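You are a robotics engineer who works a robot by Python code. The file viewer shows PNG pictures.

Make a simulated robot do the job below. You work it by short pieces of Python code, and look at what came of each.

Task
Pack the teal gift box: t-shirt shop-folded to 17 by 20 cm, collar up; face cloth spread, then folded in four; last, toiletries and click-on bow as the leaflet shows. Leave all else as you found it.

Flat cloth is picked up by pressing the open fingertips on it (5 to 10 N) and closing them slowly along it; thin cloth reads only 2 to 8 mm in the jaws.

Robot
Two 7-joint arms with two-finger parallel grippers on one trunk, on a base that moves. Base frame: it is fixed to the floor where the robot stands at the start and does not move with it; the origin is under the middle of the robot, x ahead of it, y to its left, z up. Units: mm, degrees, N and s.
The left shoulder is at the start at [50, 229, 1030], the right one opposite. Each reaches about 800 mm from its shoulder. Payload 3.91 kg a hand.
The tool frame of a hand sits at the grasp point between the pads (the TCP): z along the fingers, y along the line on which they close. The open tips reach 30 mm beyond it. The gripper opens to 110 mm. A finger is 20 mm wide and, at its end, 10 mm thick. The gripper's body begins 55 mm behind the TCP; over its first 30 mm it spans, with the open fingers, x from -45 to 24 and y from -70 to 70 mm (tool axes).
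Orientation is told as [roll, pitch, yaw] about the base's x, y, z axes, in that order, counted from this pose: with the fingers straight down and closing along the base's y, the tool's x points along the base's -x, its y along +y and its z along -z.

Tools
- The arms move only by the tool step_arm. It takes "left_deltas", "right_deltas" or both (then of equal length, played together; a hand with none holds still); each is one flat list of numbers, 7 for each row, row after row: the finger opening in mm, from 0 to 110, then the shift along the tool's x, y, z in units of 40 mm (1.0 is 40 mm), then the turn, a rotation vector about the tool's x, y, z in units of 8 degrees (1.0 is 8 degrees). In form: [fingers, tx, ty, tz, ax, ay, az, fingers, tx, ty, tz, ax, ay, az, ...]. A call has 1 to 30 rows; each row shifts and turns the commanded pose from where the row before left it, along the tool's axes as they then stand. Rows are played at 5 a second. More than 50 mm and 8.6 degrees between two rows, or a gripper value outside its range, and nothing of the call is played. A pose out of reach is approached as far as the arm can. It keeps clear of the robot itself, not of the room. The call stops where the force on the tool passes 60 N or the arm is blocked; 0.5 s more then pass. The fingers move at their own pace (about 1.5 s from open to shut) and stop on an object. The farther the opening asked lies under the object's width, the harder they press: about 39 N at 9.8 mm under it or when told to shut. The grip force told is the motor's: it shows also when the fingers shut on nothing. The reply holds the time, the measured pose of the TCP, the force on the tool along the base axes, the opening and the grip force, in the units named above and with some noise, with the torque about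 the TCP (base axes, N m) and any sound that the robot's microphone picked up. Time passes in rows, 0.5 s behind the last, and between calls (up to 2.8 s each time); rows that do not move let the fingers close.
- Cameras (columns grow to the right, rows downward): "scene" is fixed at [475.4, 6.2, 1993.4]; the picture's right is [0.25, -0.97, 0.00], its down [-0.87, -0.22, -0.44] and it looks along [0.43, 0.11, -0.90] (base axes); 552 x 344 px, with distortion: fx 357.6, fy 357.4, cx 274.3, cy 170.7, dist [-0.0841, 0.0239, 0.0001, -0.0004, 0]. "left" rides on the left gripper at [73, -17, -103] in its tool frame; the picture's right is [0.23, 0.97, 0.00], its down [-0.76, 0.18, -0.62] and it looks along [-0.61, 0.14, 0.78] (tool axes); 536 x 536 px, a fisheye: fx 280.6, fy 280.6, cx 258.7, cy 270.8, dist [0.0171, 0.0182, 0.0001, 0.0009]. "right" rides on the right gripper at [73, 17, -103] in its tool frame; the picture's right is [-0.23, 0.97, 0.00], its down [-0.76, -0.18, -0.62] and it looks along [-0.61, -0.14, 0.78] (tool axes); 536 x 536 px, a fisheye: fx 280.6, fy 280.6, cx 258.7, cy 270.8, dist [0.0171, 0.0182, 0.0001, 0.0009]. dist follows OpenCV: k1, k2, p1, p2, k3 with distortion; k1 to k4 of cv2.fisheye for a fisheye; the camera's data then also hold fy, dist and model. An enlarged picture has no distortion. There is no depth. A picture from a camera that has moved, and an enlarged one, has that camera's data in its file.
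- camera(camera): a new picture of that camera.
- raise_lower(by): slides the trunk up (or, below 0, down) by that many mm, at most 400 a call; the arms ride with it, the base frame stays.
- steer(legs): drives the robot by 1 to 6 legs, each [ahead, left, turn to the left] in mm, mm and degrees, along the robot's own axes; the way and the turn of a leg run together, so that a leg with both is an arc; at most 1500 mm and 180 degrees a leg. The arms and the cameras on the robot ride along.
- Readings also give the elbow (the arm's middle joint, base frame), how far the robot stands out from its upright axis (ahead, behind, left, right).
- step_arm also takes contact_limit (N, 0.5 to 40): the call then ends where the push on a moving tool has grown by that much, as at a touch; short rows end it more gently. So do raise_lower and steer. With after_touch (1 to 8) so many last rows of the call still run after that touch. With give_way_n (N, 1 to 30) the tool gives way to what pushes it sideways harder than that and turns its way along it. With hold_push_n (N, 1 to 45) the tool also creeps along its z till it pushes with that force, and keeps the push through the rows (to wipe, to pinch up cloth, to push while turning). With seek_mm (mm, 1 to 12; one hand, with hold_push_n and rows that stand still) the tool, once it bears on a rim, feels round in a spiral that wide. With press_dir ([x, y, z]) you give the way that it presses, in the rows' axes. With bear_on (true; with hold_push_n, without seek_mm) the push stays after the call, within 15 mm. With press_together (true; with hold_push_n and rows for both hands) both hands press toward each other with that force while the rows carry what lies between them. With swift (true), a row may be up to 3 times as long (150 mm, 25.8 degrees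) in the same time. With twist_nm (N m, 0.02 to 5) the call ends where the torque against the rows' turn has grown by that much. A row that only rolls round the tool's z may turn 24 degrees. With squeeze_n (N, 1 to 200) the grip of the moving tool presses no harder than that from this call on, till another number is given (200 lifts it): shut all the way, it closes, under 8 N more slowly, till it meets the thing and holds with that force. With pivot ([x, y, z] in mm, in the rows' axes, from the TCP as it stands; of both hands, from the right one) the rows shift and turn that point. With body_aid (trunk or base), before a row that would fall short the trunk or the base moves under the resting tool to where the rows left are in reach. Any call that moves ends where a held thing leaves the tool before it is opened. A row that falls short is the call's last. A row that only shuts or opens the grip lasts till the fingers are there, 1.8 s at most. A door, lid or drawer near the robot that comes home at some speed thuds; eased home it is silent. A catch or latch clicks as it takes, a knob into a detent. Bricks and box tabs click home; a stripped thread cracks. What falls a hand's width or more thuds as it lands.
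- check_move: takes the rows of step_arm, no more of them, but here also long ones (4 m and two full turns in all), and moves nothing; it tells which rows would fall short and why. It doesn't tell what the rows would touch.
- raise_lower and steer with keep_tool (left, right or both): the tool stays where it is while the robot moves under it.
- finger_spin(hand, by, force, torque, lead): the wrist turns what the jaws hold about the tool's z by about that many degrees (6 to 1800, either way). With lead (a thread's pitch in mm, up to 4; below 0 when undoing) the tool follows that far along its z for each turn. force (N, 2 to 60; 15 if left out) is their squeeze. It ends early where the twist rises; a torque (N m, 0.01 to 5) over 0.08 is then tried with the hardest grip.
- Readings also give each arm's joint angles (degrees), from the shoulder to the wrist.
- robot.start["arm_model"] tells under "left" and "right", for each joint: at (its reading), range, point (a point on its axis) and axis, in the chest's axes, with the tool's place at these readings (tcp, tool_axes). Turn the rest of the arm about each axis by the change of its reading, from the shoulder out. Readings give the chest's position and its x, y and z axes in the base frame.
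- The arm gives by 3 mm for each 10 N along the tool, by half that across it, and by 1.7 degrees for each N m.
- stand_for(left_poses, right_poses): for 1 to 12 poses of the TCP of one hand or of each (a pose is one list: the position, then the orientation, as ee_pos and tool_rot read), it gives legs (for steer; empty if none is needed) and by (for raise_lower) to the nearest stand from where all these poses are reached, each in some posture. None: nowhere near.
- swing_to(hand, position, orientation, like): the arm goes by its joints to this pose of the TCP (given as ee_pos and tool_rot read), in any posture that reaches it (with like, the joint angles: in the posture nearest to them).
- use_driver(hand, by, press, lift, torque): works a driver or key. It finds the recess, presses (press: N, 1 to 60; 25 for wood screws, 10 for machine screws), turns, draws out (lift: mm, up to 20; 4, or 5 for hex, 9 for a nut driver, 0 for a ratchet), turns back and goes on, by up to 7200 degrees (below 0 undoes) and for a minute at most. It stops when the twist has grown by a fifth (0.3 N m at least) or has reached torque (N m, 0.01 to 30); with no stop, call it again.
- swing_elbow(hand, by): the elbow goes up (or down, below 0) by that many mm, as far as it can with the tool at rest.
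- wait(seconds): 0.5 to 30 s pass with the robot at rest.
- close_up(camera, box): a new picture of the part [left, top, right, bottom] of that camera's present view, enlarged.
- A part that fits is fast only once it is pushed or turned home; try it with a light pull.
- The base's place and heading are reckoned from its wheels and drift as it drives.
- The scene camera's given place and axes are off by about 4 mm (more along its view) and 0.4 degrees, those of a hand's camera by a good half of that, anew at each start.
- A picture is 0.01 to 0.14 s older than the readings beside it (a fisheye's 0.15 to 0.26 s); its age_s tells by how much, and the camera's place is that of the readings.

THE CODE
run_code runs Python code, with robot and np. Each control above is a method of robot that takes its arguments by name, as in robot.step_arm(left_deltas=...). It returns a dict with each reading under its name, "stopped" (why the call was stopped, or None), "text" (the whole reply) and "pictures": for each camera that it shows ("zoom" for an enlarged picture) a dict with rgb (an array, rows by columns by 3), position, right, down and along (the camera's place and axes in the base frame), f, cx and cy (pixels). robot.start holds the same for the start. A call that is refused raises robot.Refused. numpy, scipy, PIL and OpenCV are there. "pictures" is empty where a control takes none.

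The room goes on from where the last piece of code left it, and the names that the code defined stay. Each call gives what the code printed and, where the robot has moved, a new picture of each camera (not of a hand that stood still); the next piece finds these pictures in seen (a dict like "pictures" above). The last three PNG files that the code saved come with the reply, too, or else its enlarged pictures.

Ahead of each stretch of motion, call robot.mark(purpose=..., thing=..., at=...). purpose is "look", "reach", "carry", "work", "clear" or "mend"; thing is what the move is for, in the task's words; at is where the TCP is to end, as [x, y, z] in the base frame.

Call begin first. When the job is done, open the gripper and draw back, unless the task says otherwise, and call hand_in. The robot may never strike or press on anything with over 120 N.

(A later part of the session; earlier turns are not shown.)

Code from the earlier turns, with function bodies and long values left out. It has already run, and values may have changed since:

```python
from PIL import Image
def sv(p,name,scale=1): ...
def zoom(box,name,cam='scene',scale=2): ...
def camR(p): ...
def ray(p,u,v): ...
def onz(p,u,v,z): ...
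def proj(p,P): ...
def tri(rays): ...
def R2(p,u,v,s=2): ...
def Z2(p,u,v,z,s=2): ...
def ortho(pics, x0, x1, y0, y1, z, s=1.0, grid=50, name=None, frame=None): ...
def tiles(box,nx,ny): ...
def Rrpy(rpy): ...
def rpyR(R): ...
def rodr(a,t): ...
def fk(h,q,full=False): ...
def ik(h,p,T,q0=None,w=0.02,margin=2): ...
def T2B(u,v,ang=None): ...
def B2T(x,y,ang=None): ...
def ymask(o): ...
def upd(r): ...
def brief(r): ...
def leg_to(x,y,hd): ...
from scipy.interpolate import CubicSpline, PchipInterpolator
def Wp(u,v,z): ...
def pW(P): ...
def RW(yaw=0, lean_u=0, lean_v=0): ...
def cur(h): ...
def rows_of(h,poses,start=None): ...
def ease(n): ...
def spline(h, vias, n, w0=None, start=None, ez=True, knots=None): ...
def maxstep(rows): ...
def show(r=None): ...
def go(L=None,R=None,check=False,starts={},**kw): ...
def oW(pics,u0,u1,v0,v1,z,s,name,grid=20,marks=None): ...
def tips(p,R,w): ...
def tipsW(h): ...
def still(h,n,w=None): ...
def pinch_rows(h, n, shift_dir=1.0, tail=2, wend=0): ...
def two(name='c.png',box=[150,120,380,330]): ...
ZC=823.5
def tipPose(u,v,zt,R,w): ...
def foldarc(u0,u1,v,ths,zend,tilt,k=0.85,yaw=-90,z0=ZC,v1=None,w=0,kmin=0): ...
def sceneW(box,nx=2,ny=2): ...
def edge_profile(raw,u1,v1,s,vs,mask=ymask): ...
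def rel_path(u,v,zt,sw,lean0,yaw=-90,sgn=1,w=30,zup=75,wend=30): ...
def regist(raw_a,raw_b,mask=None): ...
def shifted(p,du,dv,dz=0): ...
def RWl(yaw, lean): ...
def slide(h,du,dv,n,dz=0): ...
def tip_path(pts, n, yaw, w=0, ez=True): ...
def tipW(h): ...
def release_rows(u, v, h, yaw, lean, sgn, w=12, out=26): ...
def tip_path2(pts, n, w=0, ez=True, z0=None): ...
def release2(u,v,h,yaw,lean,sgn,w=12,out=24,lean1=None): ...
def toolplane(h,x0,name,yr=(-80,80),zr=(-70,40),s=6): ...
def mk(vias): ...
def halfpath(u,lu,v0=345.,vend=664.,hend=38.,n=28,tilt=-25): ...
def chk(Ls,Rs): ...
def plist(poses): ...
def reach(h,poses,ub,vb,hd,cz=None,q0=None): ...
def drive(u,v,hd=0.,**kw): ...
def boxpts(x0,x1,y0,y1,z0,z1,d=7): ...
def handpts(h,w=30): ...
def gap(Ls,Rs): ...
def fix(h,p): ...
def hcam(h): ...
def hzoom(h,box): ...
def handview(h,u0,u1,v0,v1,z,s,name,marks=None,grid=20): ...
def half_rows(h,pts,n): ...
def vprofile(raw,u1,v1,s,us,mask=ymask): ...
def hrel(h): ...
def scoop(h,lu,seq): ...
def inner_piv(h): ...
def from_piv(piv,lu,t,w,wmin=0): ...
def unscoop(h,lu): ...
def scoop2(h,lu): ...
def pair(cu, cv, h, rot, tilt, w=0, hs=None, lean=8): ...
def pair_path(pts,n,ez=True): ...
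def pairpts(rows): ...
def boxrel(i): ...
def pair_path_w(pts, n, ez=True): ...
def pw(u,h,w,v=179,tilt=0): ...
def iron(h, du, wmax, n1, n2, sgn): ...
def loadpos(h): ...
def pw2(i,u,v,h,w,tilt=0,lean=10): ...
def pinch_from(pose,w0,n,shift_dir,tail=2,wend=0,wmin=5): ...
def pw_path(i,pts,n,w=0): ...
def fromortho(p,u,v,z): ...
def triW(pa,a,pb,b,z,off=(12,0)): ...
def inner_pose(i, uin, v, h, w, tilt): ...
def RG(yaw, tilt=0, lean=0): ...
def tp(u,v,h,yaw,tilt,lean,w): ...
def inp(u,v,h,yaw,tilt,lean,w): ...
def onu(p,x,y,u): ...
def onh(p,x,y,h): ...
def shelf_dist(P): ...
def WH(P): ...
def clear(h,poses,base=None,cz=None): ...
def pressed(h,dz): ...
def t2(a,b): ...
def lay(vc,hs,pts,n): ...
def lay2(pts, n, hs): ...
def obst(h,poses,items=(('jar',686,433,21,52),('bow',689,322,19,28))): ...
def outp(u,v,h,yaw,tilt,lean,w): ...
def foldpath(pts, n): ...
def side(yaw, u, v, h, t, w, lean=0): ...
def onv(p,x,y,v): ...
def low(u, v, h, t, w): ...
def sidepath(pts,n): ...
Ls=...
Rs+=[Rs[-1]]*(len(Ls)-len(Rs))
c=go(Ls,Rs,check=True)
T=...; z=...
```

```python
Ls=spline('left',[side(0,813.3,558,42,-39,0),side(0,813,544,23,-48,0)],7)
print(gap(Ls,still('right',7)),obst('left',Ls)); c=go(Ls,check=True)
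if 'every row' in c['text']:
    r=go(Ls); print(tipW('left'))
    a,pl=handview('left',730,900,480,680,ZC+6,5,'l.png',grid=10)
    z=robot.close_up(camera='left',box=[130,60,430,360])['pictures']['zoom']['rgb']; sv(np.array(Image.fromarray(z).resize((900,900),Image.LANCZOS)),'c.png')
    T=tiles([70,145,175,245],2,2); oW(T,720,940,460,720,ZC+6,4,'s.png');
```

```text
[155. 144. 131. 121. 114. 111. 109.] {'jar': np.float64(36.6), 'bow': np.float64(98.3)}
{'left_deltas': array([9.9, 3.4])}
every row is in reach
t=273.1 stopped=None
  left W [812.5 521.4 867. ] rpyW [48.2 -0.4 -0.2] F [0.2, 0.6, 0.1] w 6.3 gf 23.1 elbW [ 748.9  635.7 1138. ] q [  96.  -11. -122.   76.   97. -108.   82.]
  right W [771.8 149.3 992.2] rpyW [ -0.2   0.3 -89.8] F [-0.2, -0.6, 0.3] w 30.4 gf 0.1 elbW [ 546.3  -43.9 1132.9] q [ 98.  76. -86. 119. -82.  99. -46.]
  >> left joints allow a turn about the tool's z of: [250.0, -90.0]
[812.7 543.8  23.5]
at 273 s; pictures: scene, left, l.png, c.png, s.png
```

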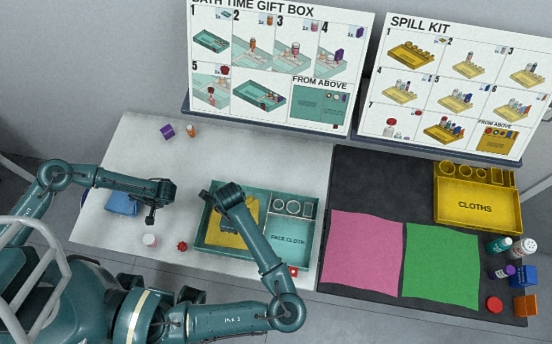

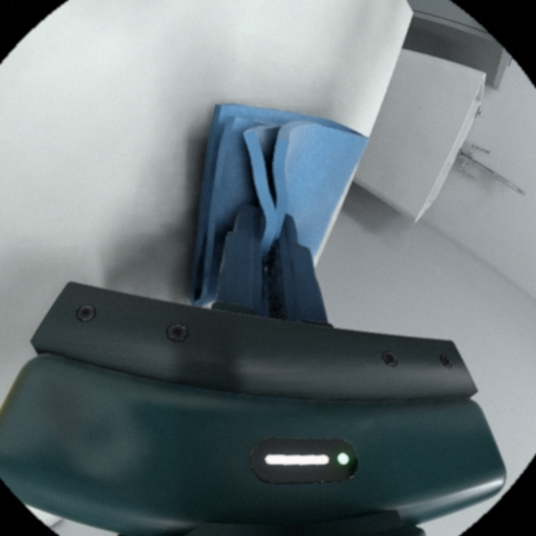

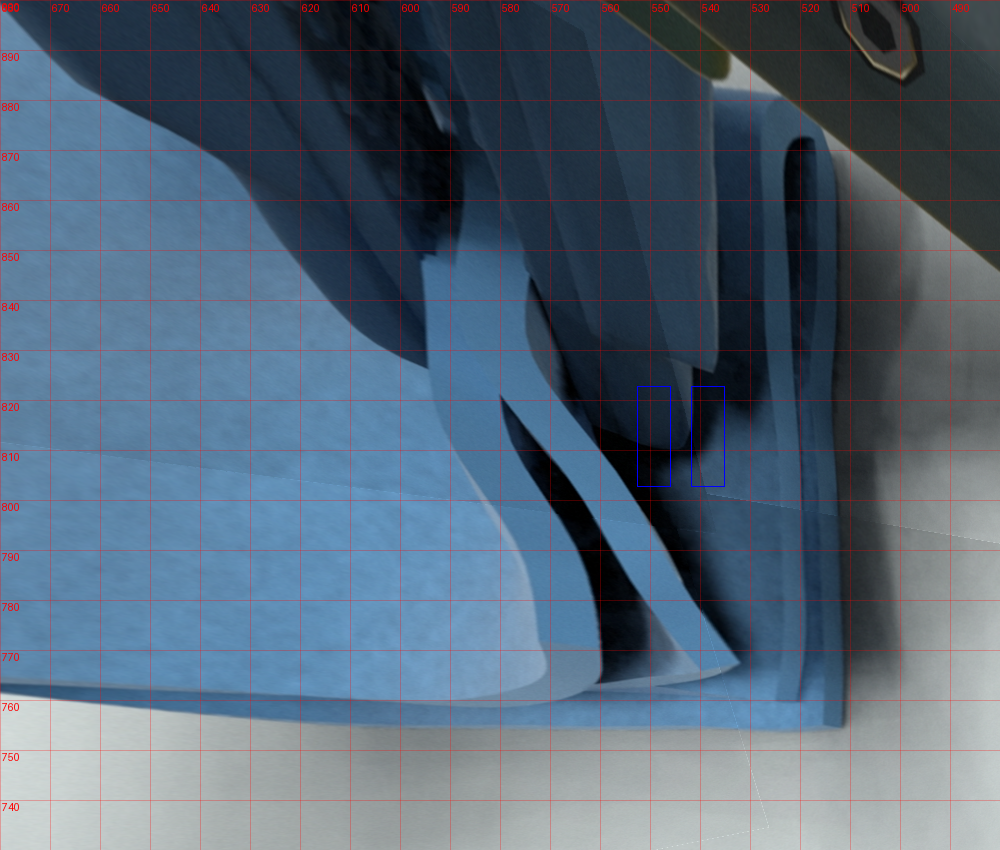

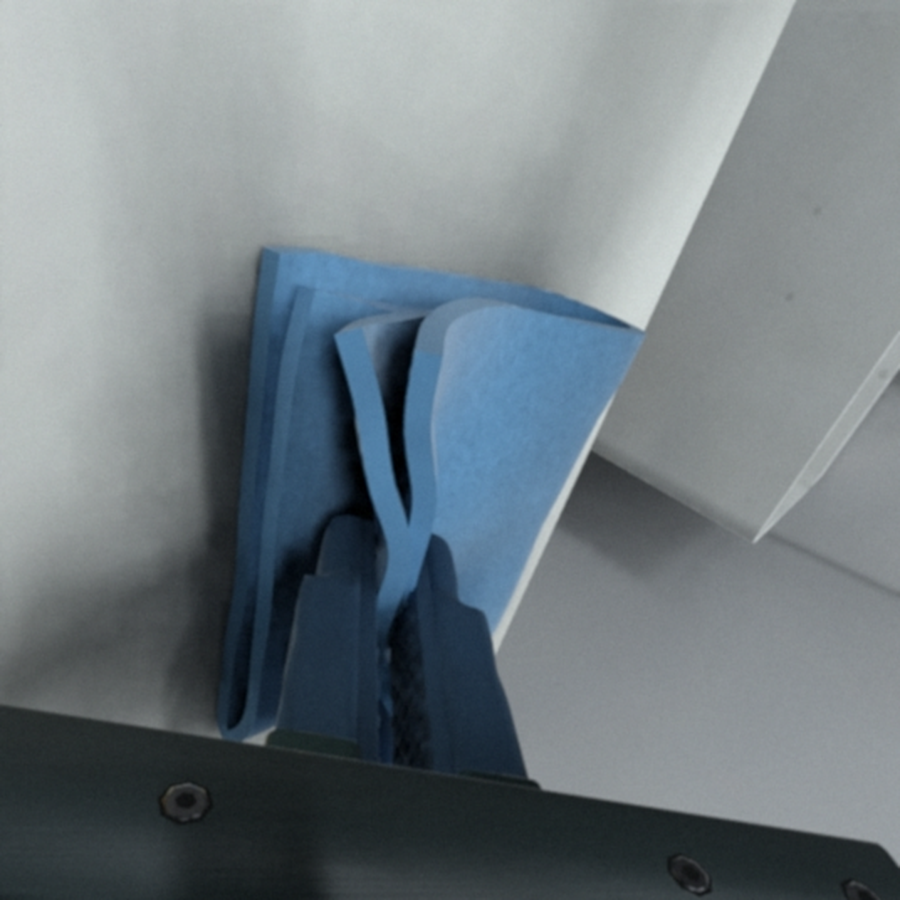

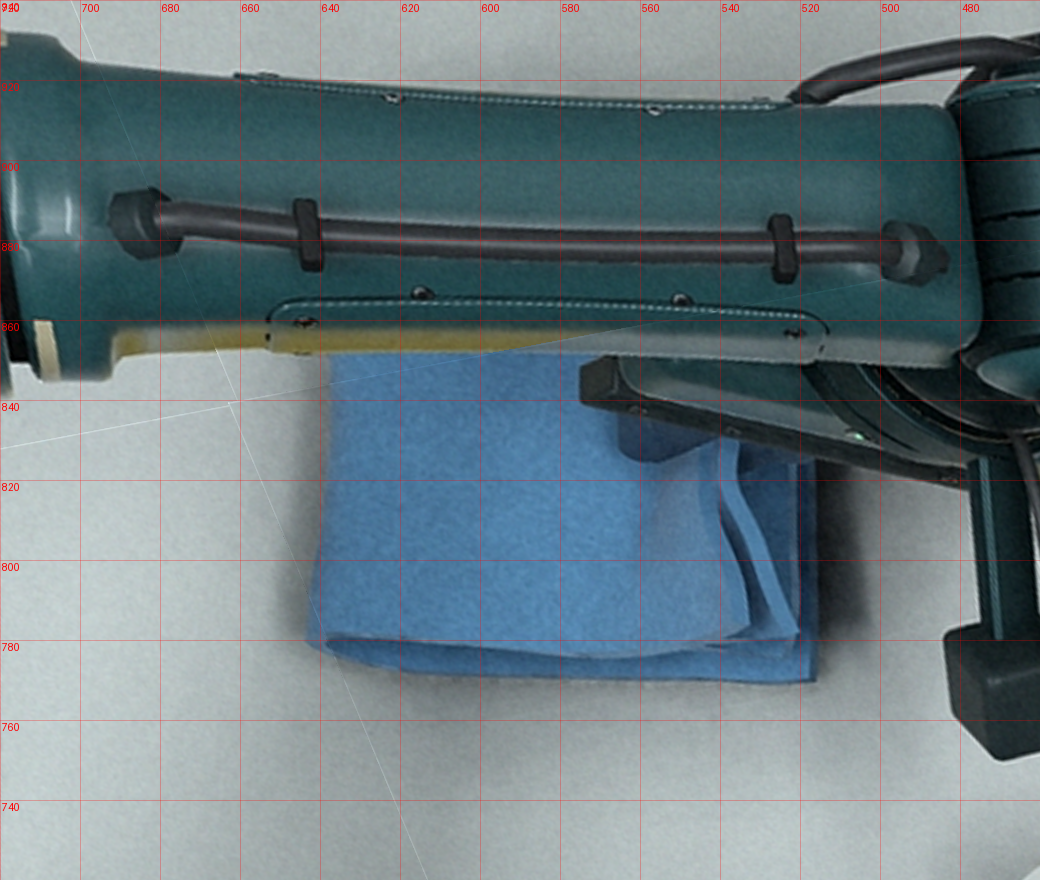

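```python
robot.mark(purpose='clear',thing='face cloth, folded in four',at=[float(x) for x in Wp(813,525,ZC+78)])
rows=[(541.7,20.7,48,12),(540,20.2,47,19),(533,19.8,44,24),(523,19.8,39,26),(512,20.5,32,27),(505,24,24,28),(503,33,17,30),(510,44,10,32),(522,50,5,34)]
Ls=[inp(813,a[0],a[1],0,a[2],0,a[3]) for a in rows]
print(gap(Ls,still('right',9)),obst('left',Ls)); c=go(Ls,check=True)
if 'every row' in c['text']:
    r=go(Ls); print(tipW('left'))
    a,pl=handview('left',730,900,480,680,ZC+10,5,'l.png',grid=10)
    z=robot.close_up(camera='left',box=[130,60,430,360])['pictures']['zoom']['rgb']; sv(np.array(Image.fromarray(z).resize((900,900),Image.LANCZOS)),'c.png')
    T=tiles([70,145,175,245],2,2); oW(T,720,940,460,720,ZC+10,4,'s.png');
```

```text
[110. 110. 109. 107. 112. 128. 151. 184. 214.] {'jar': np.float64(38.6), 'bow': np.float64(101.0)}
{'left_deltas': array([16.6,  8. ])}
every row is in reach
t=275.4 stopped=None
  left W [812.9 535.6 904.7] rpyW [ 5.2  0.2 -0. ] F [0.8, -0.4, -0.7] w 33.7 gf 0.0 elbW [ 741.5  802.3 1163. ] q [  99.   21. -106.  102.   95.  -81.   80.]
  right W [771.7 148.9 992. ] rpyW [ -0.2   0.4 -89.8] F [0.1, -0.5, -0.2] w 30.4 gf 0.1 elbW [ 546.2  -45.1 1135. ] q [ 98.  76. -86. 119. -83.  98. -46.]
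  >> left joints allow a turn about the tool's z of: [250.0, -90.0]
[812.8 538.4  51.3]
at 275 s; pictures: scene, left, l.png, c.png, s.png
```

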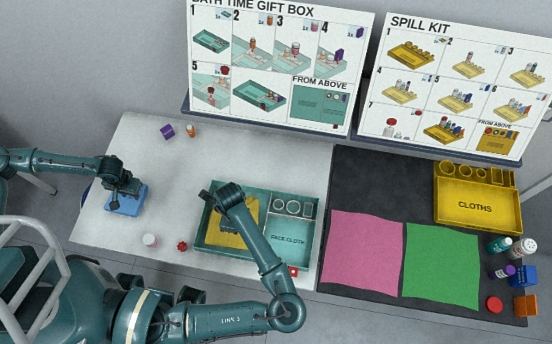

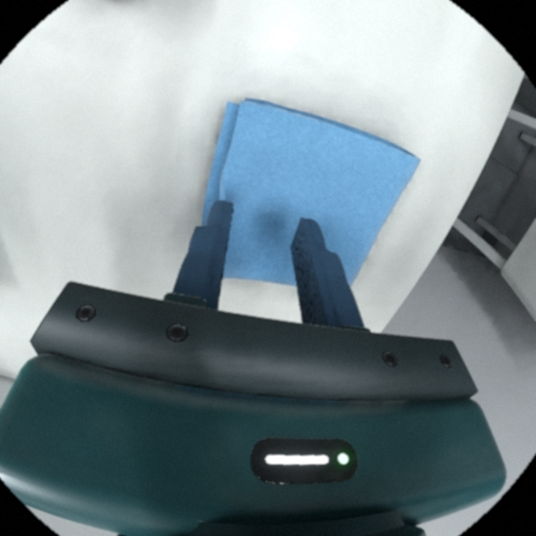

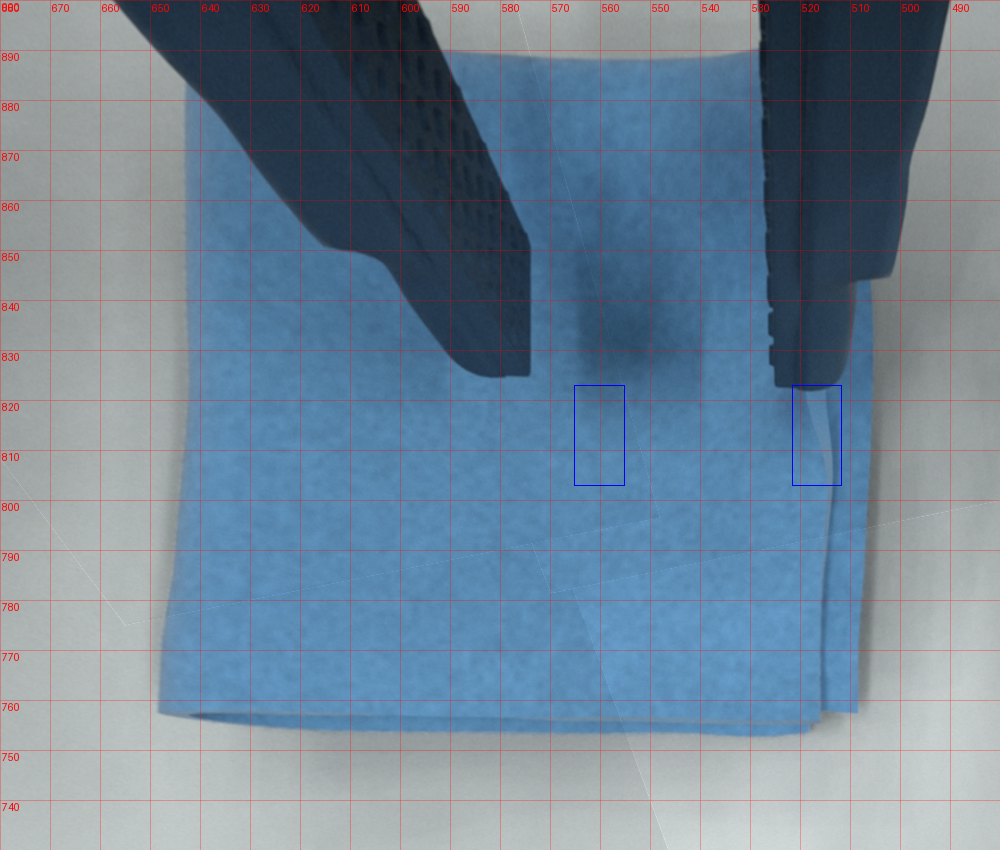

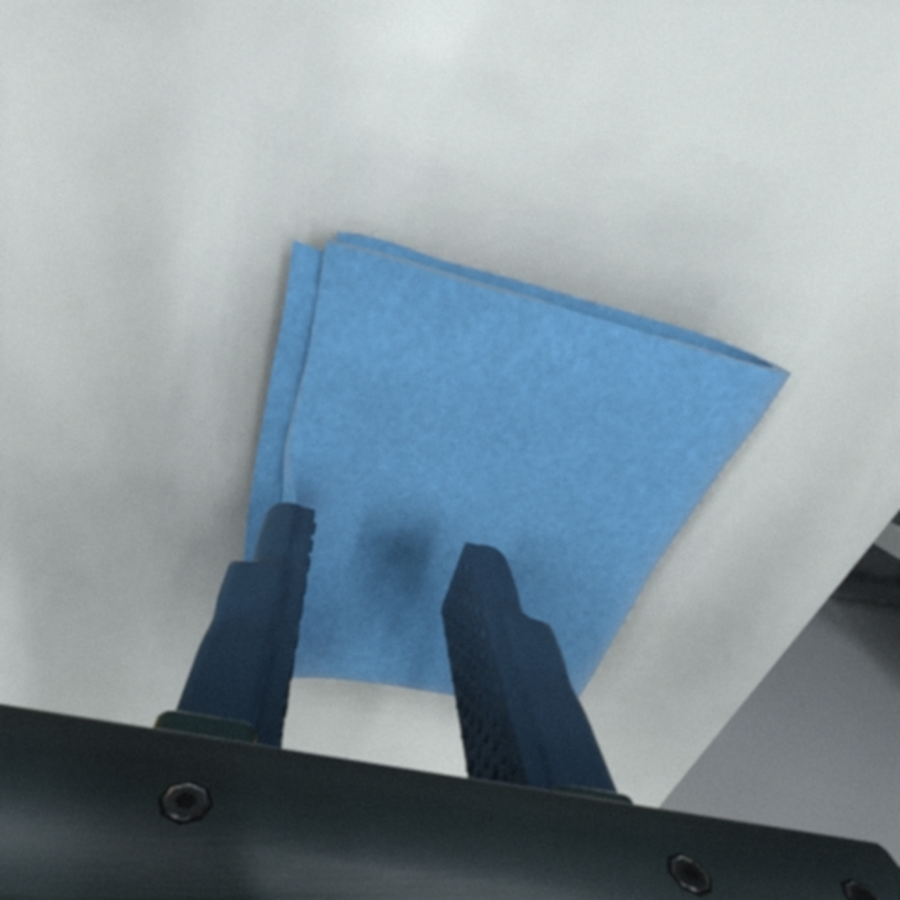

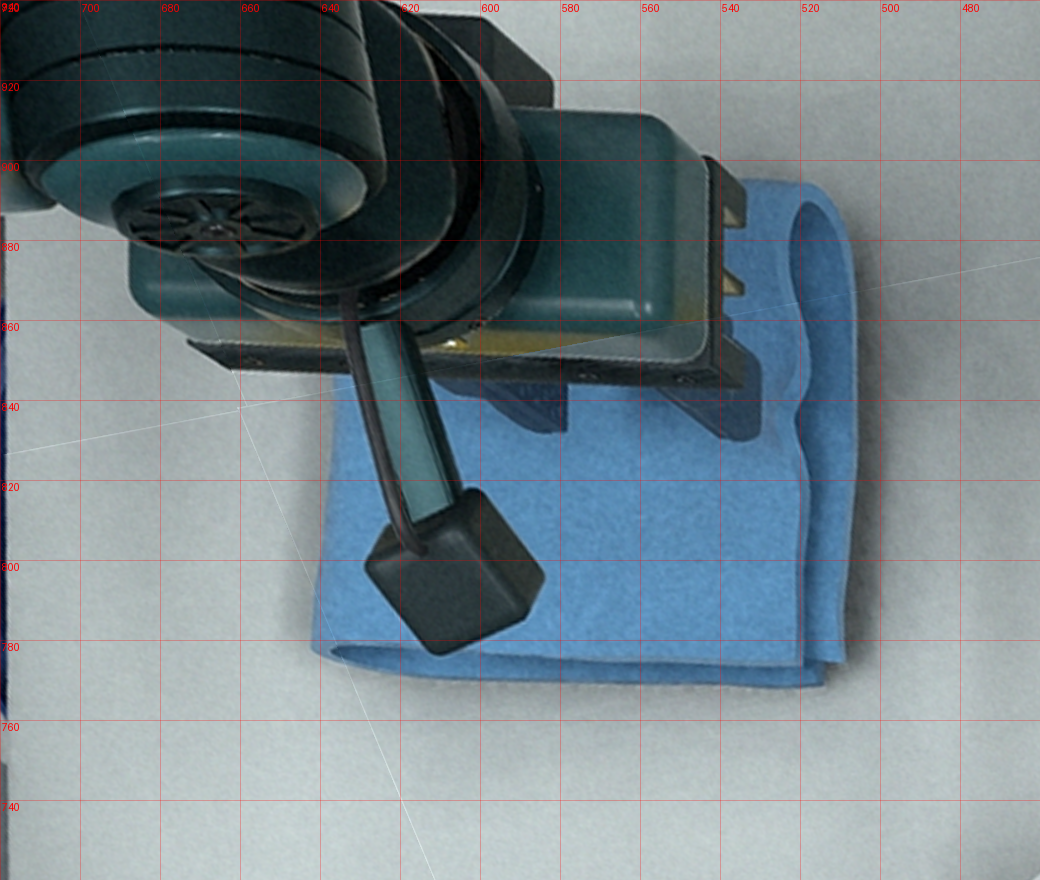

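```python
robot.mark(purpose='work',thing='folded face cloth, slid to the table edge for a full grip',at=[float(x) for x in Wp(813,690,ZC+44)])
Ls=spline('left',[tp(813,559,36,0,1,0,34),tp(813,565,16.5,0,0,0,34)],6)
r=go(Ls)
Ls=[tp(813,565,16,0,0,0,34)]*4+[tp(813,565+126*x,16,0,0,0,34) for x in ease(9)]
r=go(Ls,hold_push_n=5)
print(tipW('left'))
a,pl=handview('left',730,900,600,800,ZC+10,5,'l.png',grid=10)
T=tiles([50,145,155,245],2,2); oW(T,720,940,580,840,ZC+10,4,'s.png');
```

```text
t=277.0 stopped=None
  left W [813.4 565.9 870.6] rpyW [-0.3  0.  -0. ] F [0.2, -0.3, 1.1] w 33.7 gf 0.1 elbW [ 727.4  843.5 1138.9] q [  95.   29. -107.  106.   90.  -74.   77.]
  right W [771.8 149.2 992.2] rpyW [ -0.2   0.3 -89.8] F [0.2, -0.2, 0.0] w 30.4 gf 0.1 elbW [ 546.2  -44.1 1135. ] q [ 98.  76. -86. 119. -83.  98. -46.]
  >> left joints allow a turn about the tool's z of: [240.0, -90.0]
t=280.0 stopped=None
  left W [813.  689.4 865.6] rpyW [-0.1 -0.1 -0.1] F [0.6, -1.1, 5.1] w 33.7 gf 0.0 elbW [ 660.   935.9 1134. ] q [  95.   50. -109.  113.   87.  -75.   62.]
  right W [771.6 149.1 992.2] rpyW [ -0.1   0.4 -89.8] F [0.1, -0.7, -0.2] w 30.4 gf 0.1 elbW [ 546.2  -44.1 1135. ] q [ 98.  76. -86. 119. -83.  98. -46.]
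  >> left joints allow a turn about the tool's z of: [230.0, -110.0]
[813.1 689.4  12.1]
at 280 s; pictures: scene, left, l.png, s.png
```

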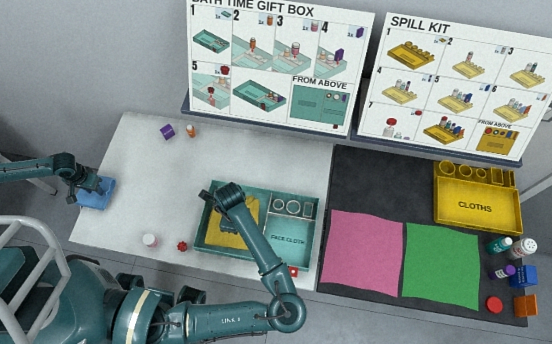

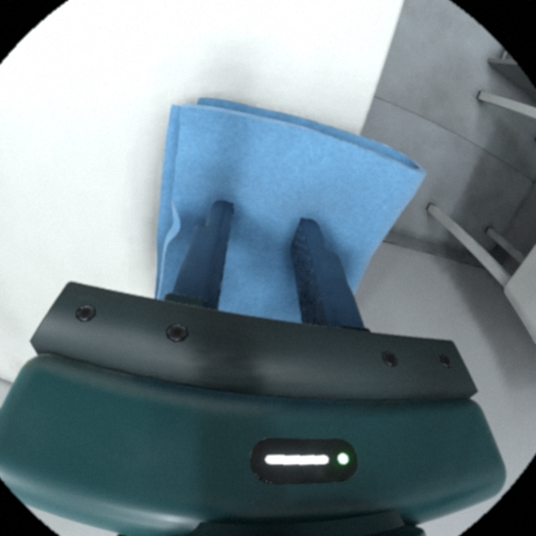

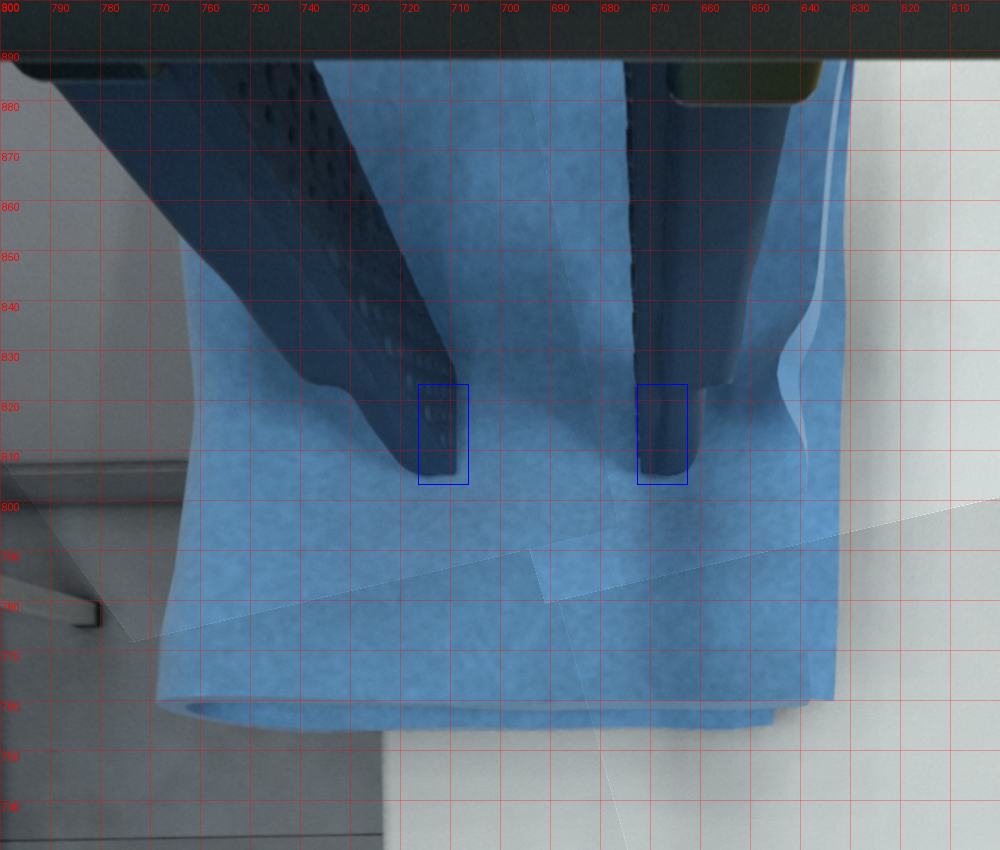

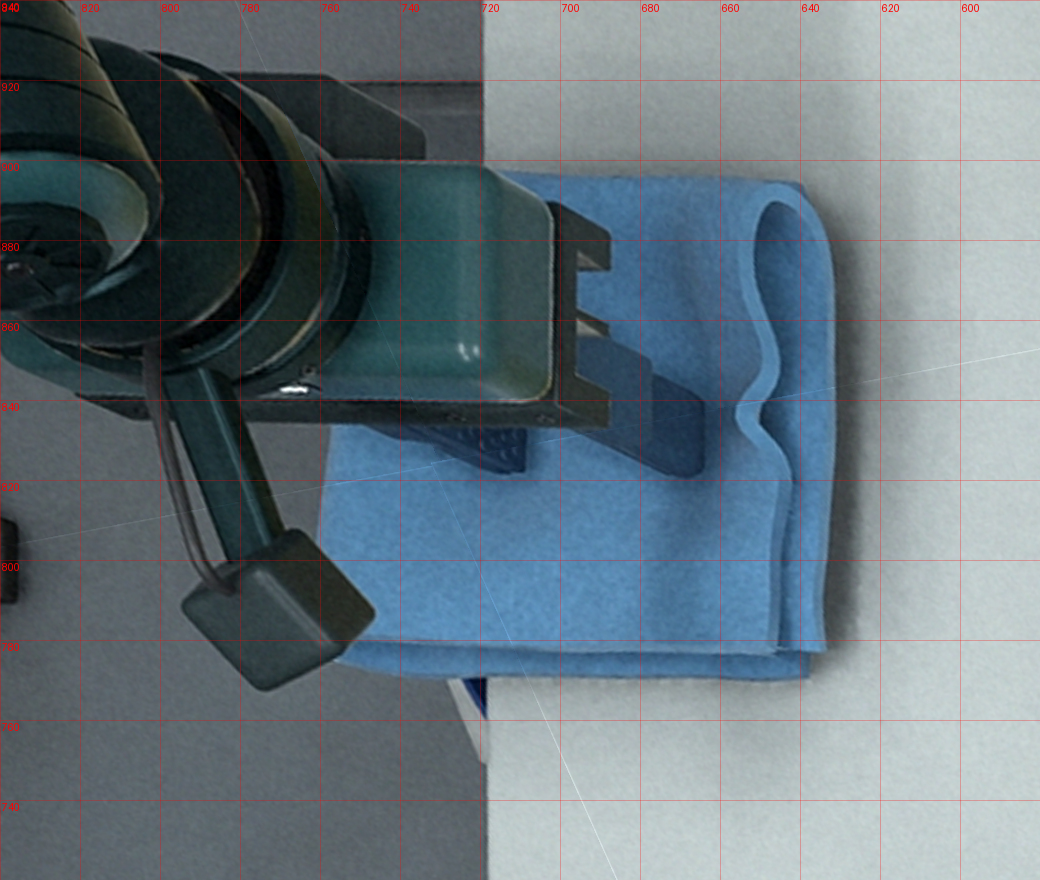

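```python
robot.mark(purpose='reach',thing='folded face cloth',at=[float(x) for x in Wp(815,760,ZC+22)])
Ls=spline('left',[low(814,709,36,3,36),low(815,745,50,18,46),low(815,785,32,36,57),low(816,790,-2,53,64),low(816,768,-20,62,66),low(816,736,-24,63,66)],18)
out=[]
for p,R,w in Ls:
    P=WH(p+handpts('left',w)@R.T); m=(P[:,1]<764); d=np.hypot(np.maximum(P[:,1]-762,0),np.maximum(np.abs(P[:,2]-9)-15,0)); out.append(round(d.min()))
print(out); c=go(Ls,check=True)
if 'every row' in c['text']:
    r=go(Ls)
    z=robot.close_up(camera='left',box=[150,100,380,330])['pictures']['zoom']['rgb']; sv(np.array(Image.fromarray(z).resize((900,900),Image.LANCZOS)),'c.png')
    T=tiles([50,145,155,245],2,2); oW(T,720,940,580,840,ZC+10,4,'s.png');
```

```text
[0, 10, 15, 20, 22, 22, 20, 20, 23, 25, 28, 29, 25, 19, 15, 13, 9, 5]
{'left_deltas': array([15.6,  5.2])}
every row is in reach
t=284.1 stopped=None
  left W [815.1 748.6 841. ] rpyW [-62.8   0.   -0.2] F [0.5, 0.5, -0.1] w 65.7 gf 0.0 elbW [ 562.4  993.1 1072.1] q [ 68.  70. -98.  88. 155. -60. -18.]
  right W [771.8 149.3 992.2] rpyW [ -0.2   0.3 -89.8] F [0.0, -0.5, 0.1] w 30.4 gf 0.1 elbW [ 546.2  -44.1 1135. ] q [ 98.  76. -86. 119. -83.  98. -46.]
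  >> left joints allow a turn about the tool's z of: [160.0, -190.0]
at 284 s; pictures: scene, left, c.png, s.png
```

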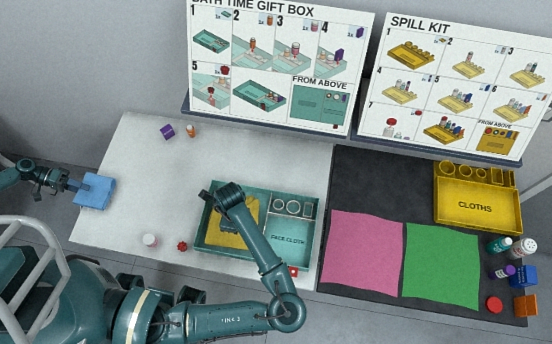

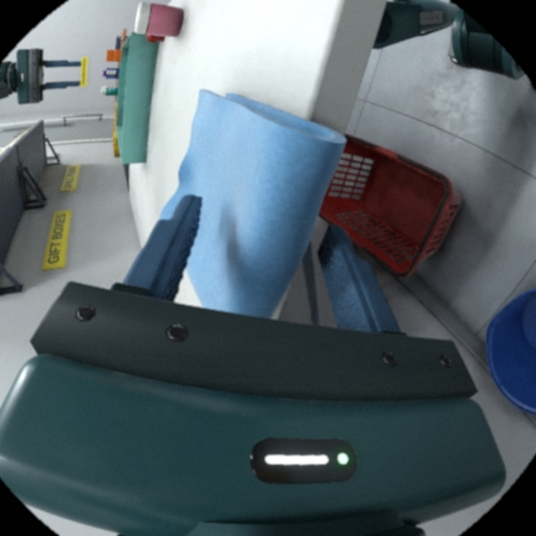

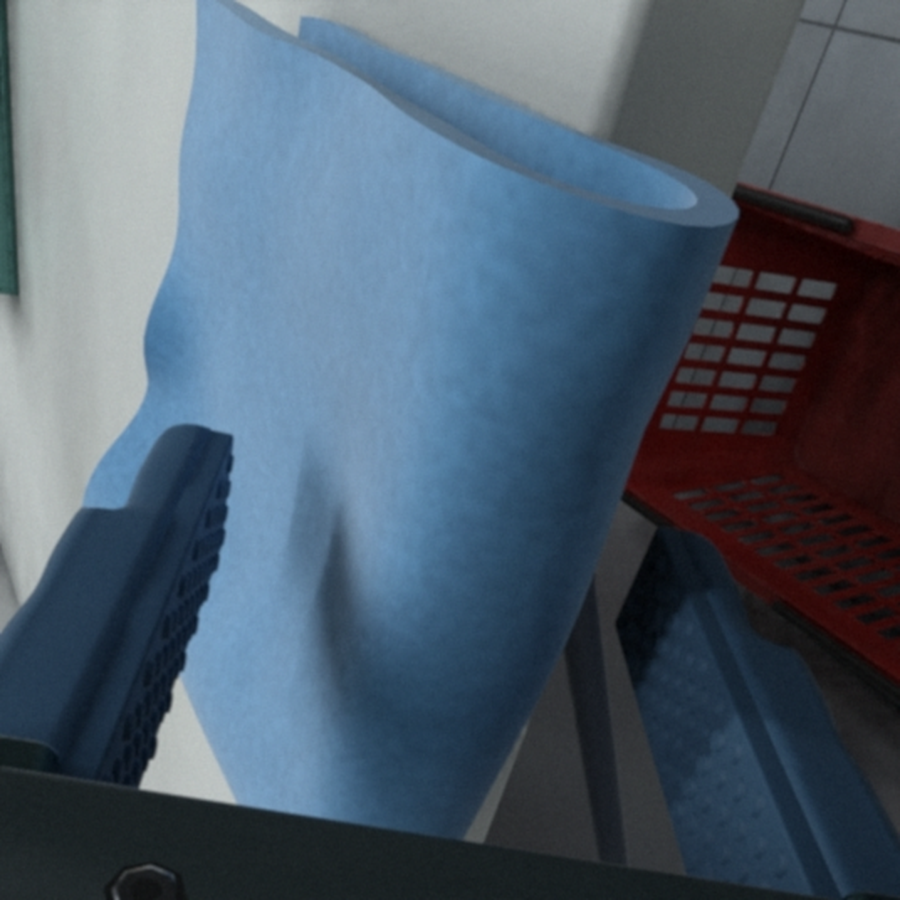

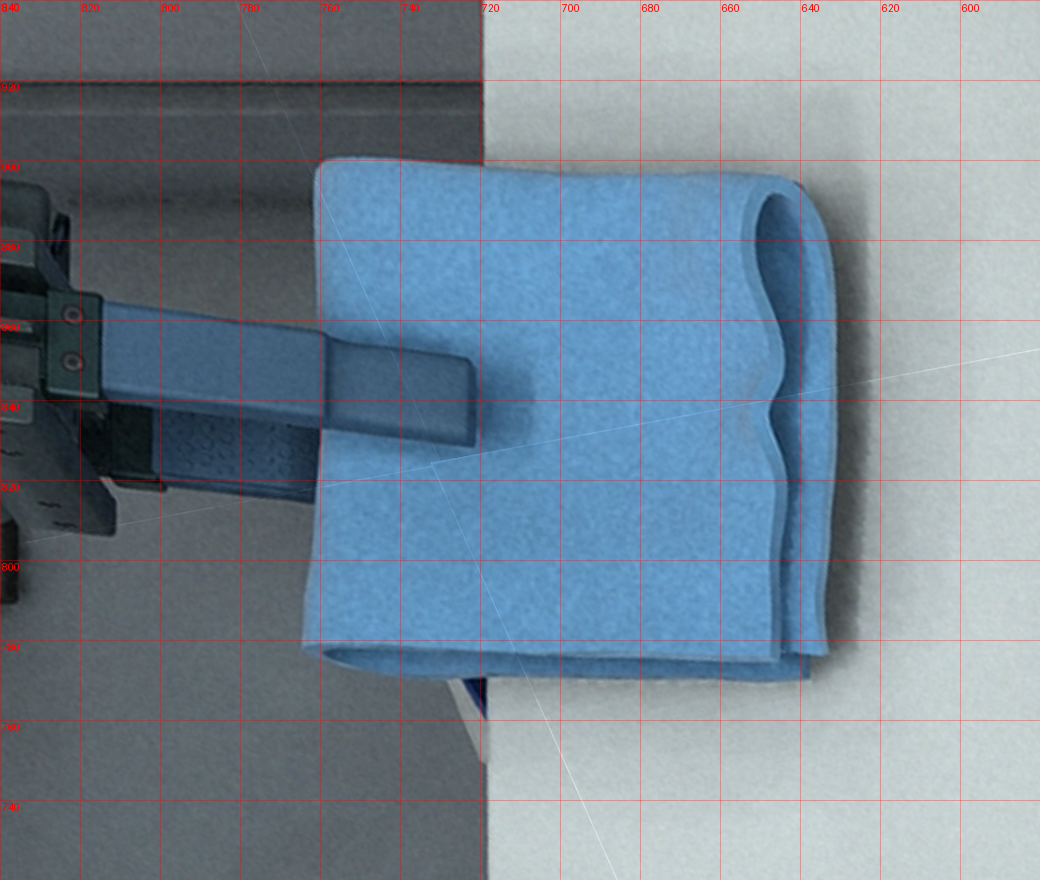

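```python
def low2(u,v,h,t,w,wmin=14):
    p,R,_=side(0,u,v,h,t,w); return (p-R[:,1]*max(w,wmin)/2,R,w)
Ls=[low2(815.5,v,h,63,w) for v,h,w in((734.5,-19,60),(734,-12,51),(734,-6,42),(734,-2,33),(734,-1,24),(734,-1,15),(734,-1,0),(734,-1,0),(734,-1,0))]
r=go(Ls)
print(tipW('left'))
z=robot.close_up(camera='left',box=[150,70,400,320])['pictures']['zoom']['rgb']; sv(np.array(Image.fromarray(z).resize((900,900),Image.LANCZOS)),'c.png')
T=tiles([50,145,155,245],2,2); oW(T,720,940,580,840,ZC+10,4,'s.png');
# reach test for the placing stand
for ub,vb in((440,115),(430,90),(420,70),(400,90)):
    K=[side(0,771,v,h,t,0) for v,h,t in((40,170,50),(0,110,45),(10,60,42),(28,18,40),(55,25,5))]
    e,Q=reach('left',K,ub,vb,0); print(ub,vb,round(e,1),np.round(Q[[0,1,3,4]]).tolist())
```

```text
t=286.6 stopped=None
  left W [816.2 757.  844.5] rpyW [-63.4  -0.1   0.3] F [0.1, -1.0, 5.0] w 9.2 gf 39.0 elbW [ 559.4  995.3 1072. ] q [ 68.  70. -97.  88. 156. -62. -19.]
  right W [771.5 149.  992.1] rpyW [ -0.2   0.4 -89.8] F [0.3, -0.6, 0.0] w 30.4 gf 0.1 elbW [ 546.2  -44.1 1135. ] q [ 98.  76. -86. 119. -83.  98. -46.]
  >> left joints allow a turn about the tool's z of: [160.0, -190.0]
[816.4 730.1   7.6]
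440 115 0.1 [[91.0, 36.0, -88.0, 126.0, 92.0, -41.0, 91.0], [87.0, 25.0, -94.0, 120.0, 80.0, -42.0, 98.0], [80.0, 26.0, -102.0, 118.0, 70.0, -40.0, 96.0], [94.0, 7.0, -104.0, 107.0, 89.0, -71.0, 100.0]]
430 90 0.1 [[112.0, 38.0, -111.0, 126.0, 112.0, -25.0, 76.0], [111.0, 23.0, -118.0, 121.0, 96.0, -19.0, 92.0], [102.0, 23.0, -125.0, 119.0, 77.0, -18.0, 101.0], [111.0, 6.0, -120.0, 110.0, 102.0, -53.0, 95.0]]
420 70 0.1 [[122.0, 38.0, -122.0, 126.0, 133.0, -20.0, 55.0], [122.0, 21.0, -130.0, 121.0, 132.0, -9.0, 60.0], [116.0, 14.0, -142.0, 119.0, 128.0, -0.0, 57.0], [131.0, -8.0, -141.0, 111.0, 136.0, -29.0, 72.0]]
400 90 0.1 [[110.0, 37.0, -110.0, 120.0, 119.0, -28.0, 66.0], [111.0, 23.0, -118.0, 115.0, 111.0, -20.0, 76.0], [107.0, 19.0, -131.0, 113.0, 101.0, -12.0, 80.0], [117.0, 1.0, -128.0, 104.0, 115.0, -45.0, 84.0]]
at 287 s; pictures: scene, left, c.png, s.png
```

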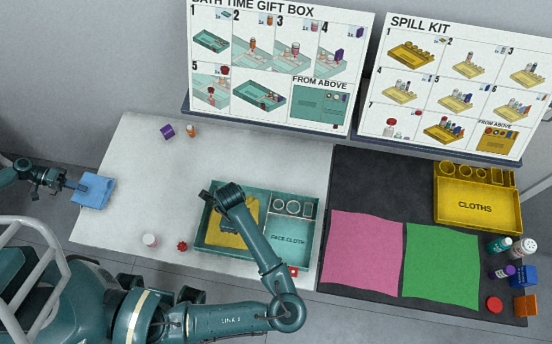

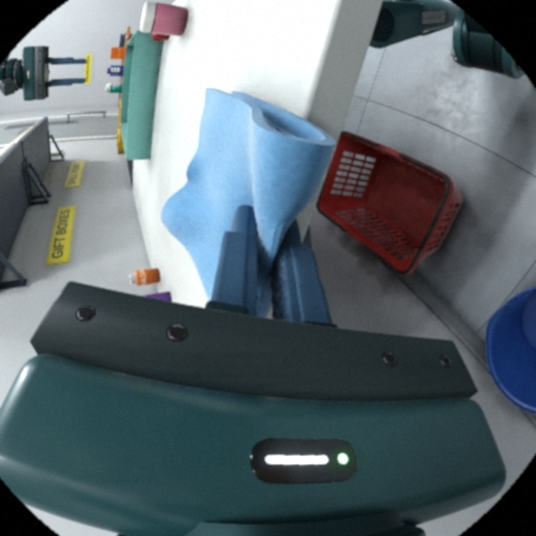

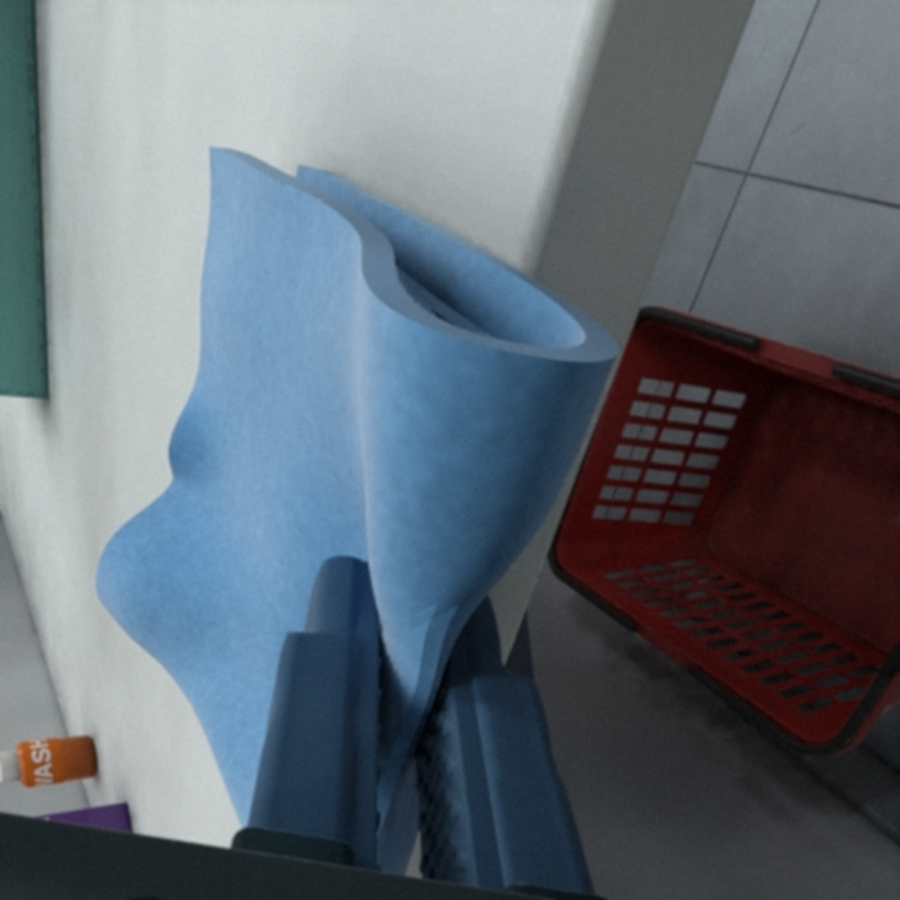

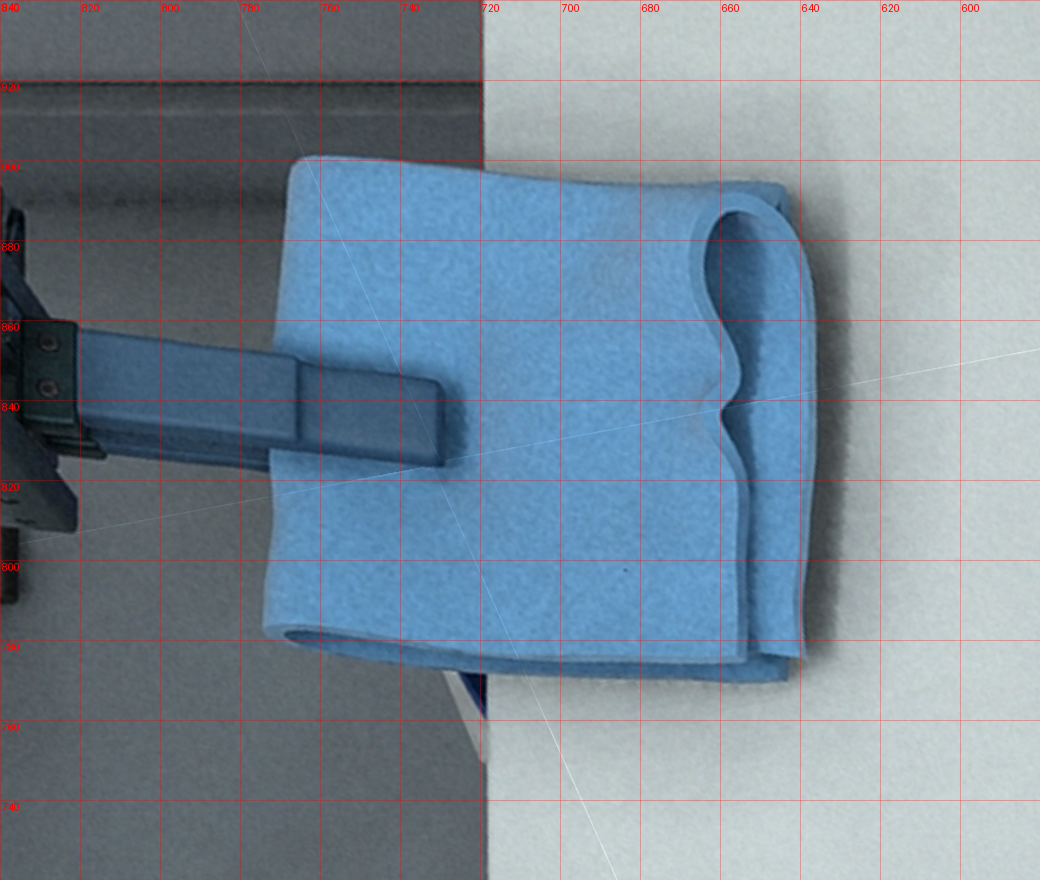

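```python
robot.mark(purpose='carry',thing='folded face cloth, to its compartment',at=[float(x) for x in Wp(771,45,ZC+45)])
Ls=spline('left',[side(0,816,722,45,63,0),side(0,808,670,125,60,0),side(0,775,540,160,56,0),side(0,745,420,160,54,0)],17)
print(gap(Ls,still('right',17))); c=go(Ls,check=True)
if 'every row' in c['text']:
    r=go(Ls); print(tipW('left'))
    two('c.png',[60,0,460,400])
    z=robot.close_up(camera='scene',box=[100,170,220,260])['pictures']['zoom']; sv(np.array(Image.fromarray(z['rgb']).resize((1104,694),Image.LANCZOS)),'z.png')
```

```text
[531. 521. 509. 491. 469. 445. 421. 392. 360. 329. 300. 275. 252. 232.
 215. 203. 194.]
{'left_deltas': array([33.2,  0.9])}
every row is in reach
t=290.4 stopped=None
  left W [745.1 443.9 997.1] rpyW [-54.1   0.4  -0.1] F [0.9, 0.5, -0.1] w 9.2 gf 38.3 elbW [ 697.   887.4 1169.9] q [ 102.   38. -106.  125.  105.  -24.   76.]
  right W [771.9 149.1 992.2] rpyW [ -0.2   0.3 -89.8] F [0.1, -0.1, -0.1] w 30.4 gf 0.1 elbW [ 546.2  -44.1 1135. ] q [ 98.  76. -86. 119. -83.  98. -46.]
  >> left joints allow a turn about the tool's z of: [250.0, -140.0]
[744.9 419.6 156. ]
at 291 s; pictures: scene, left, c.png, z.png
```

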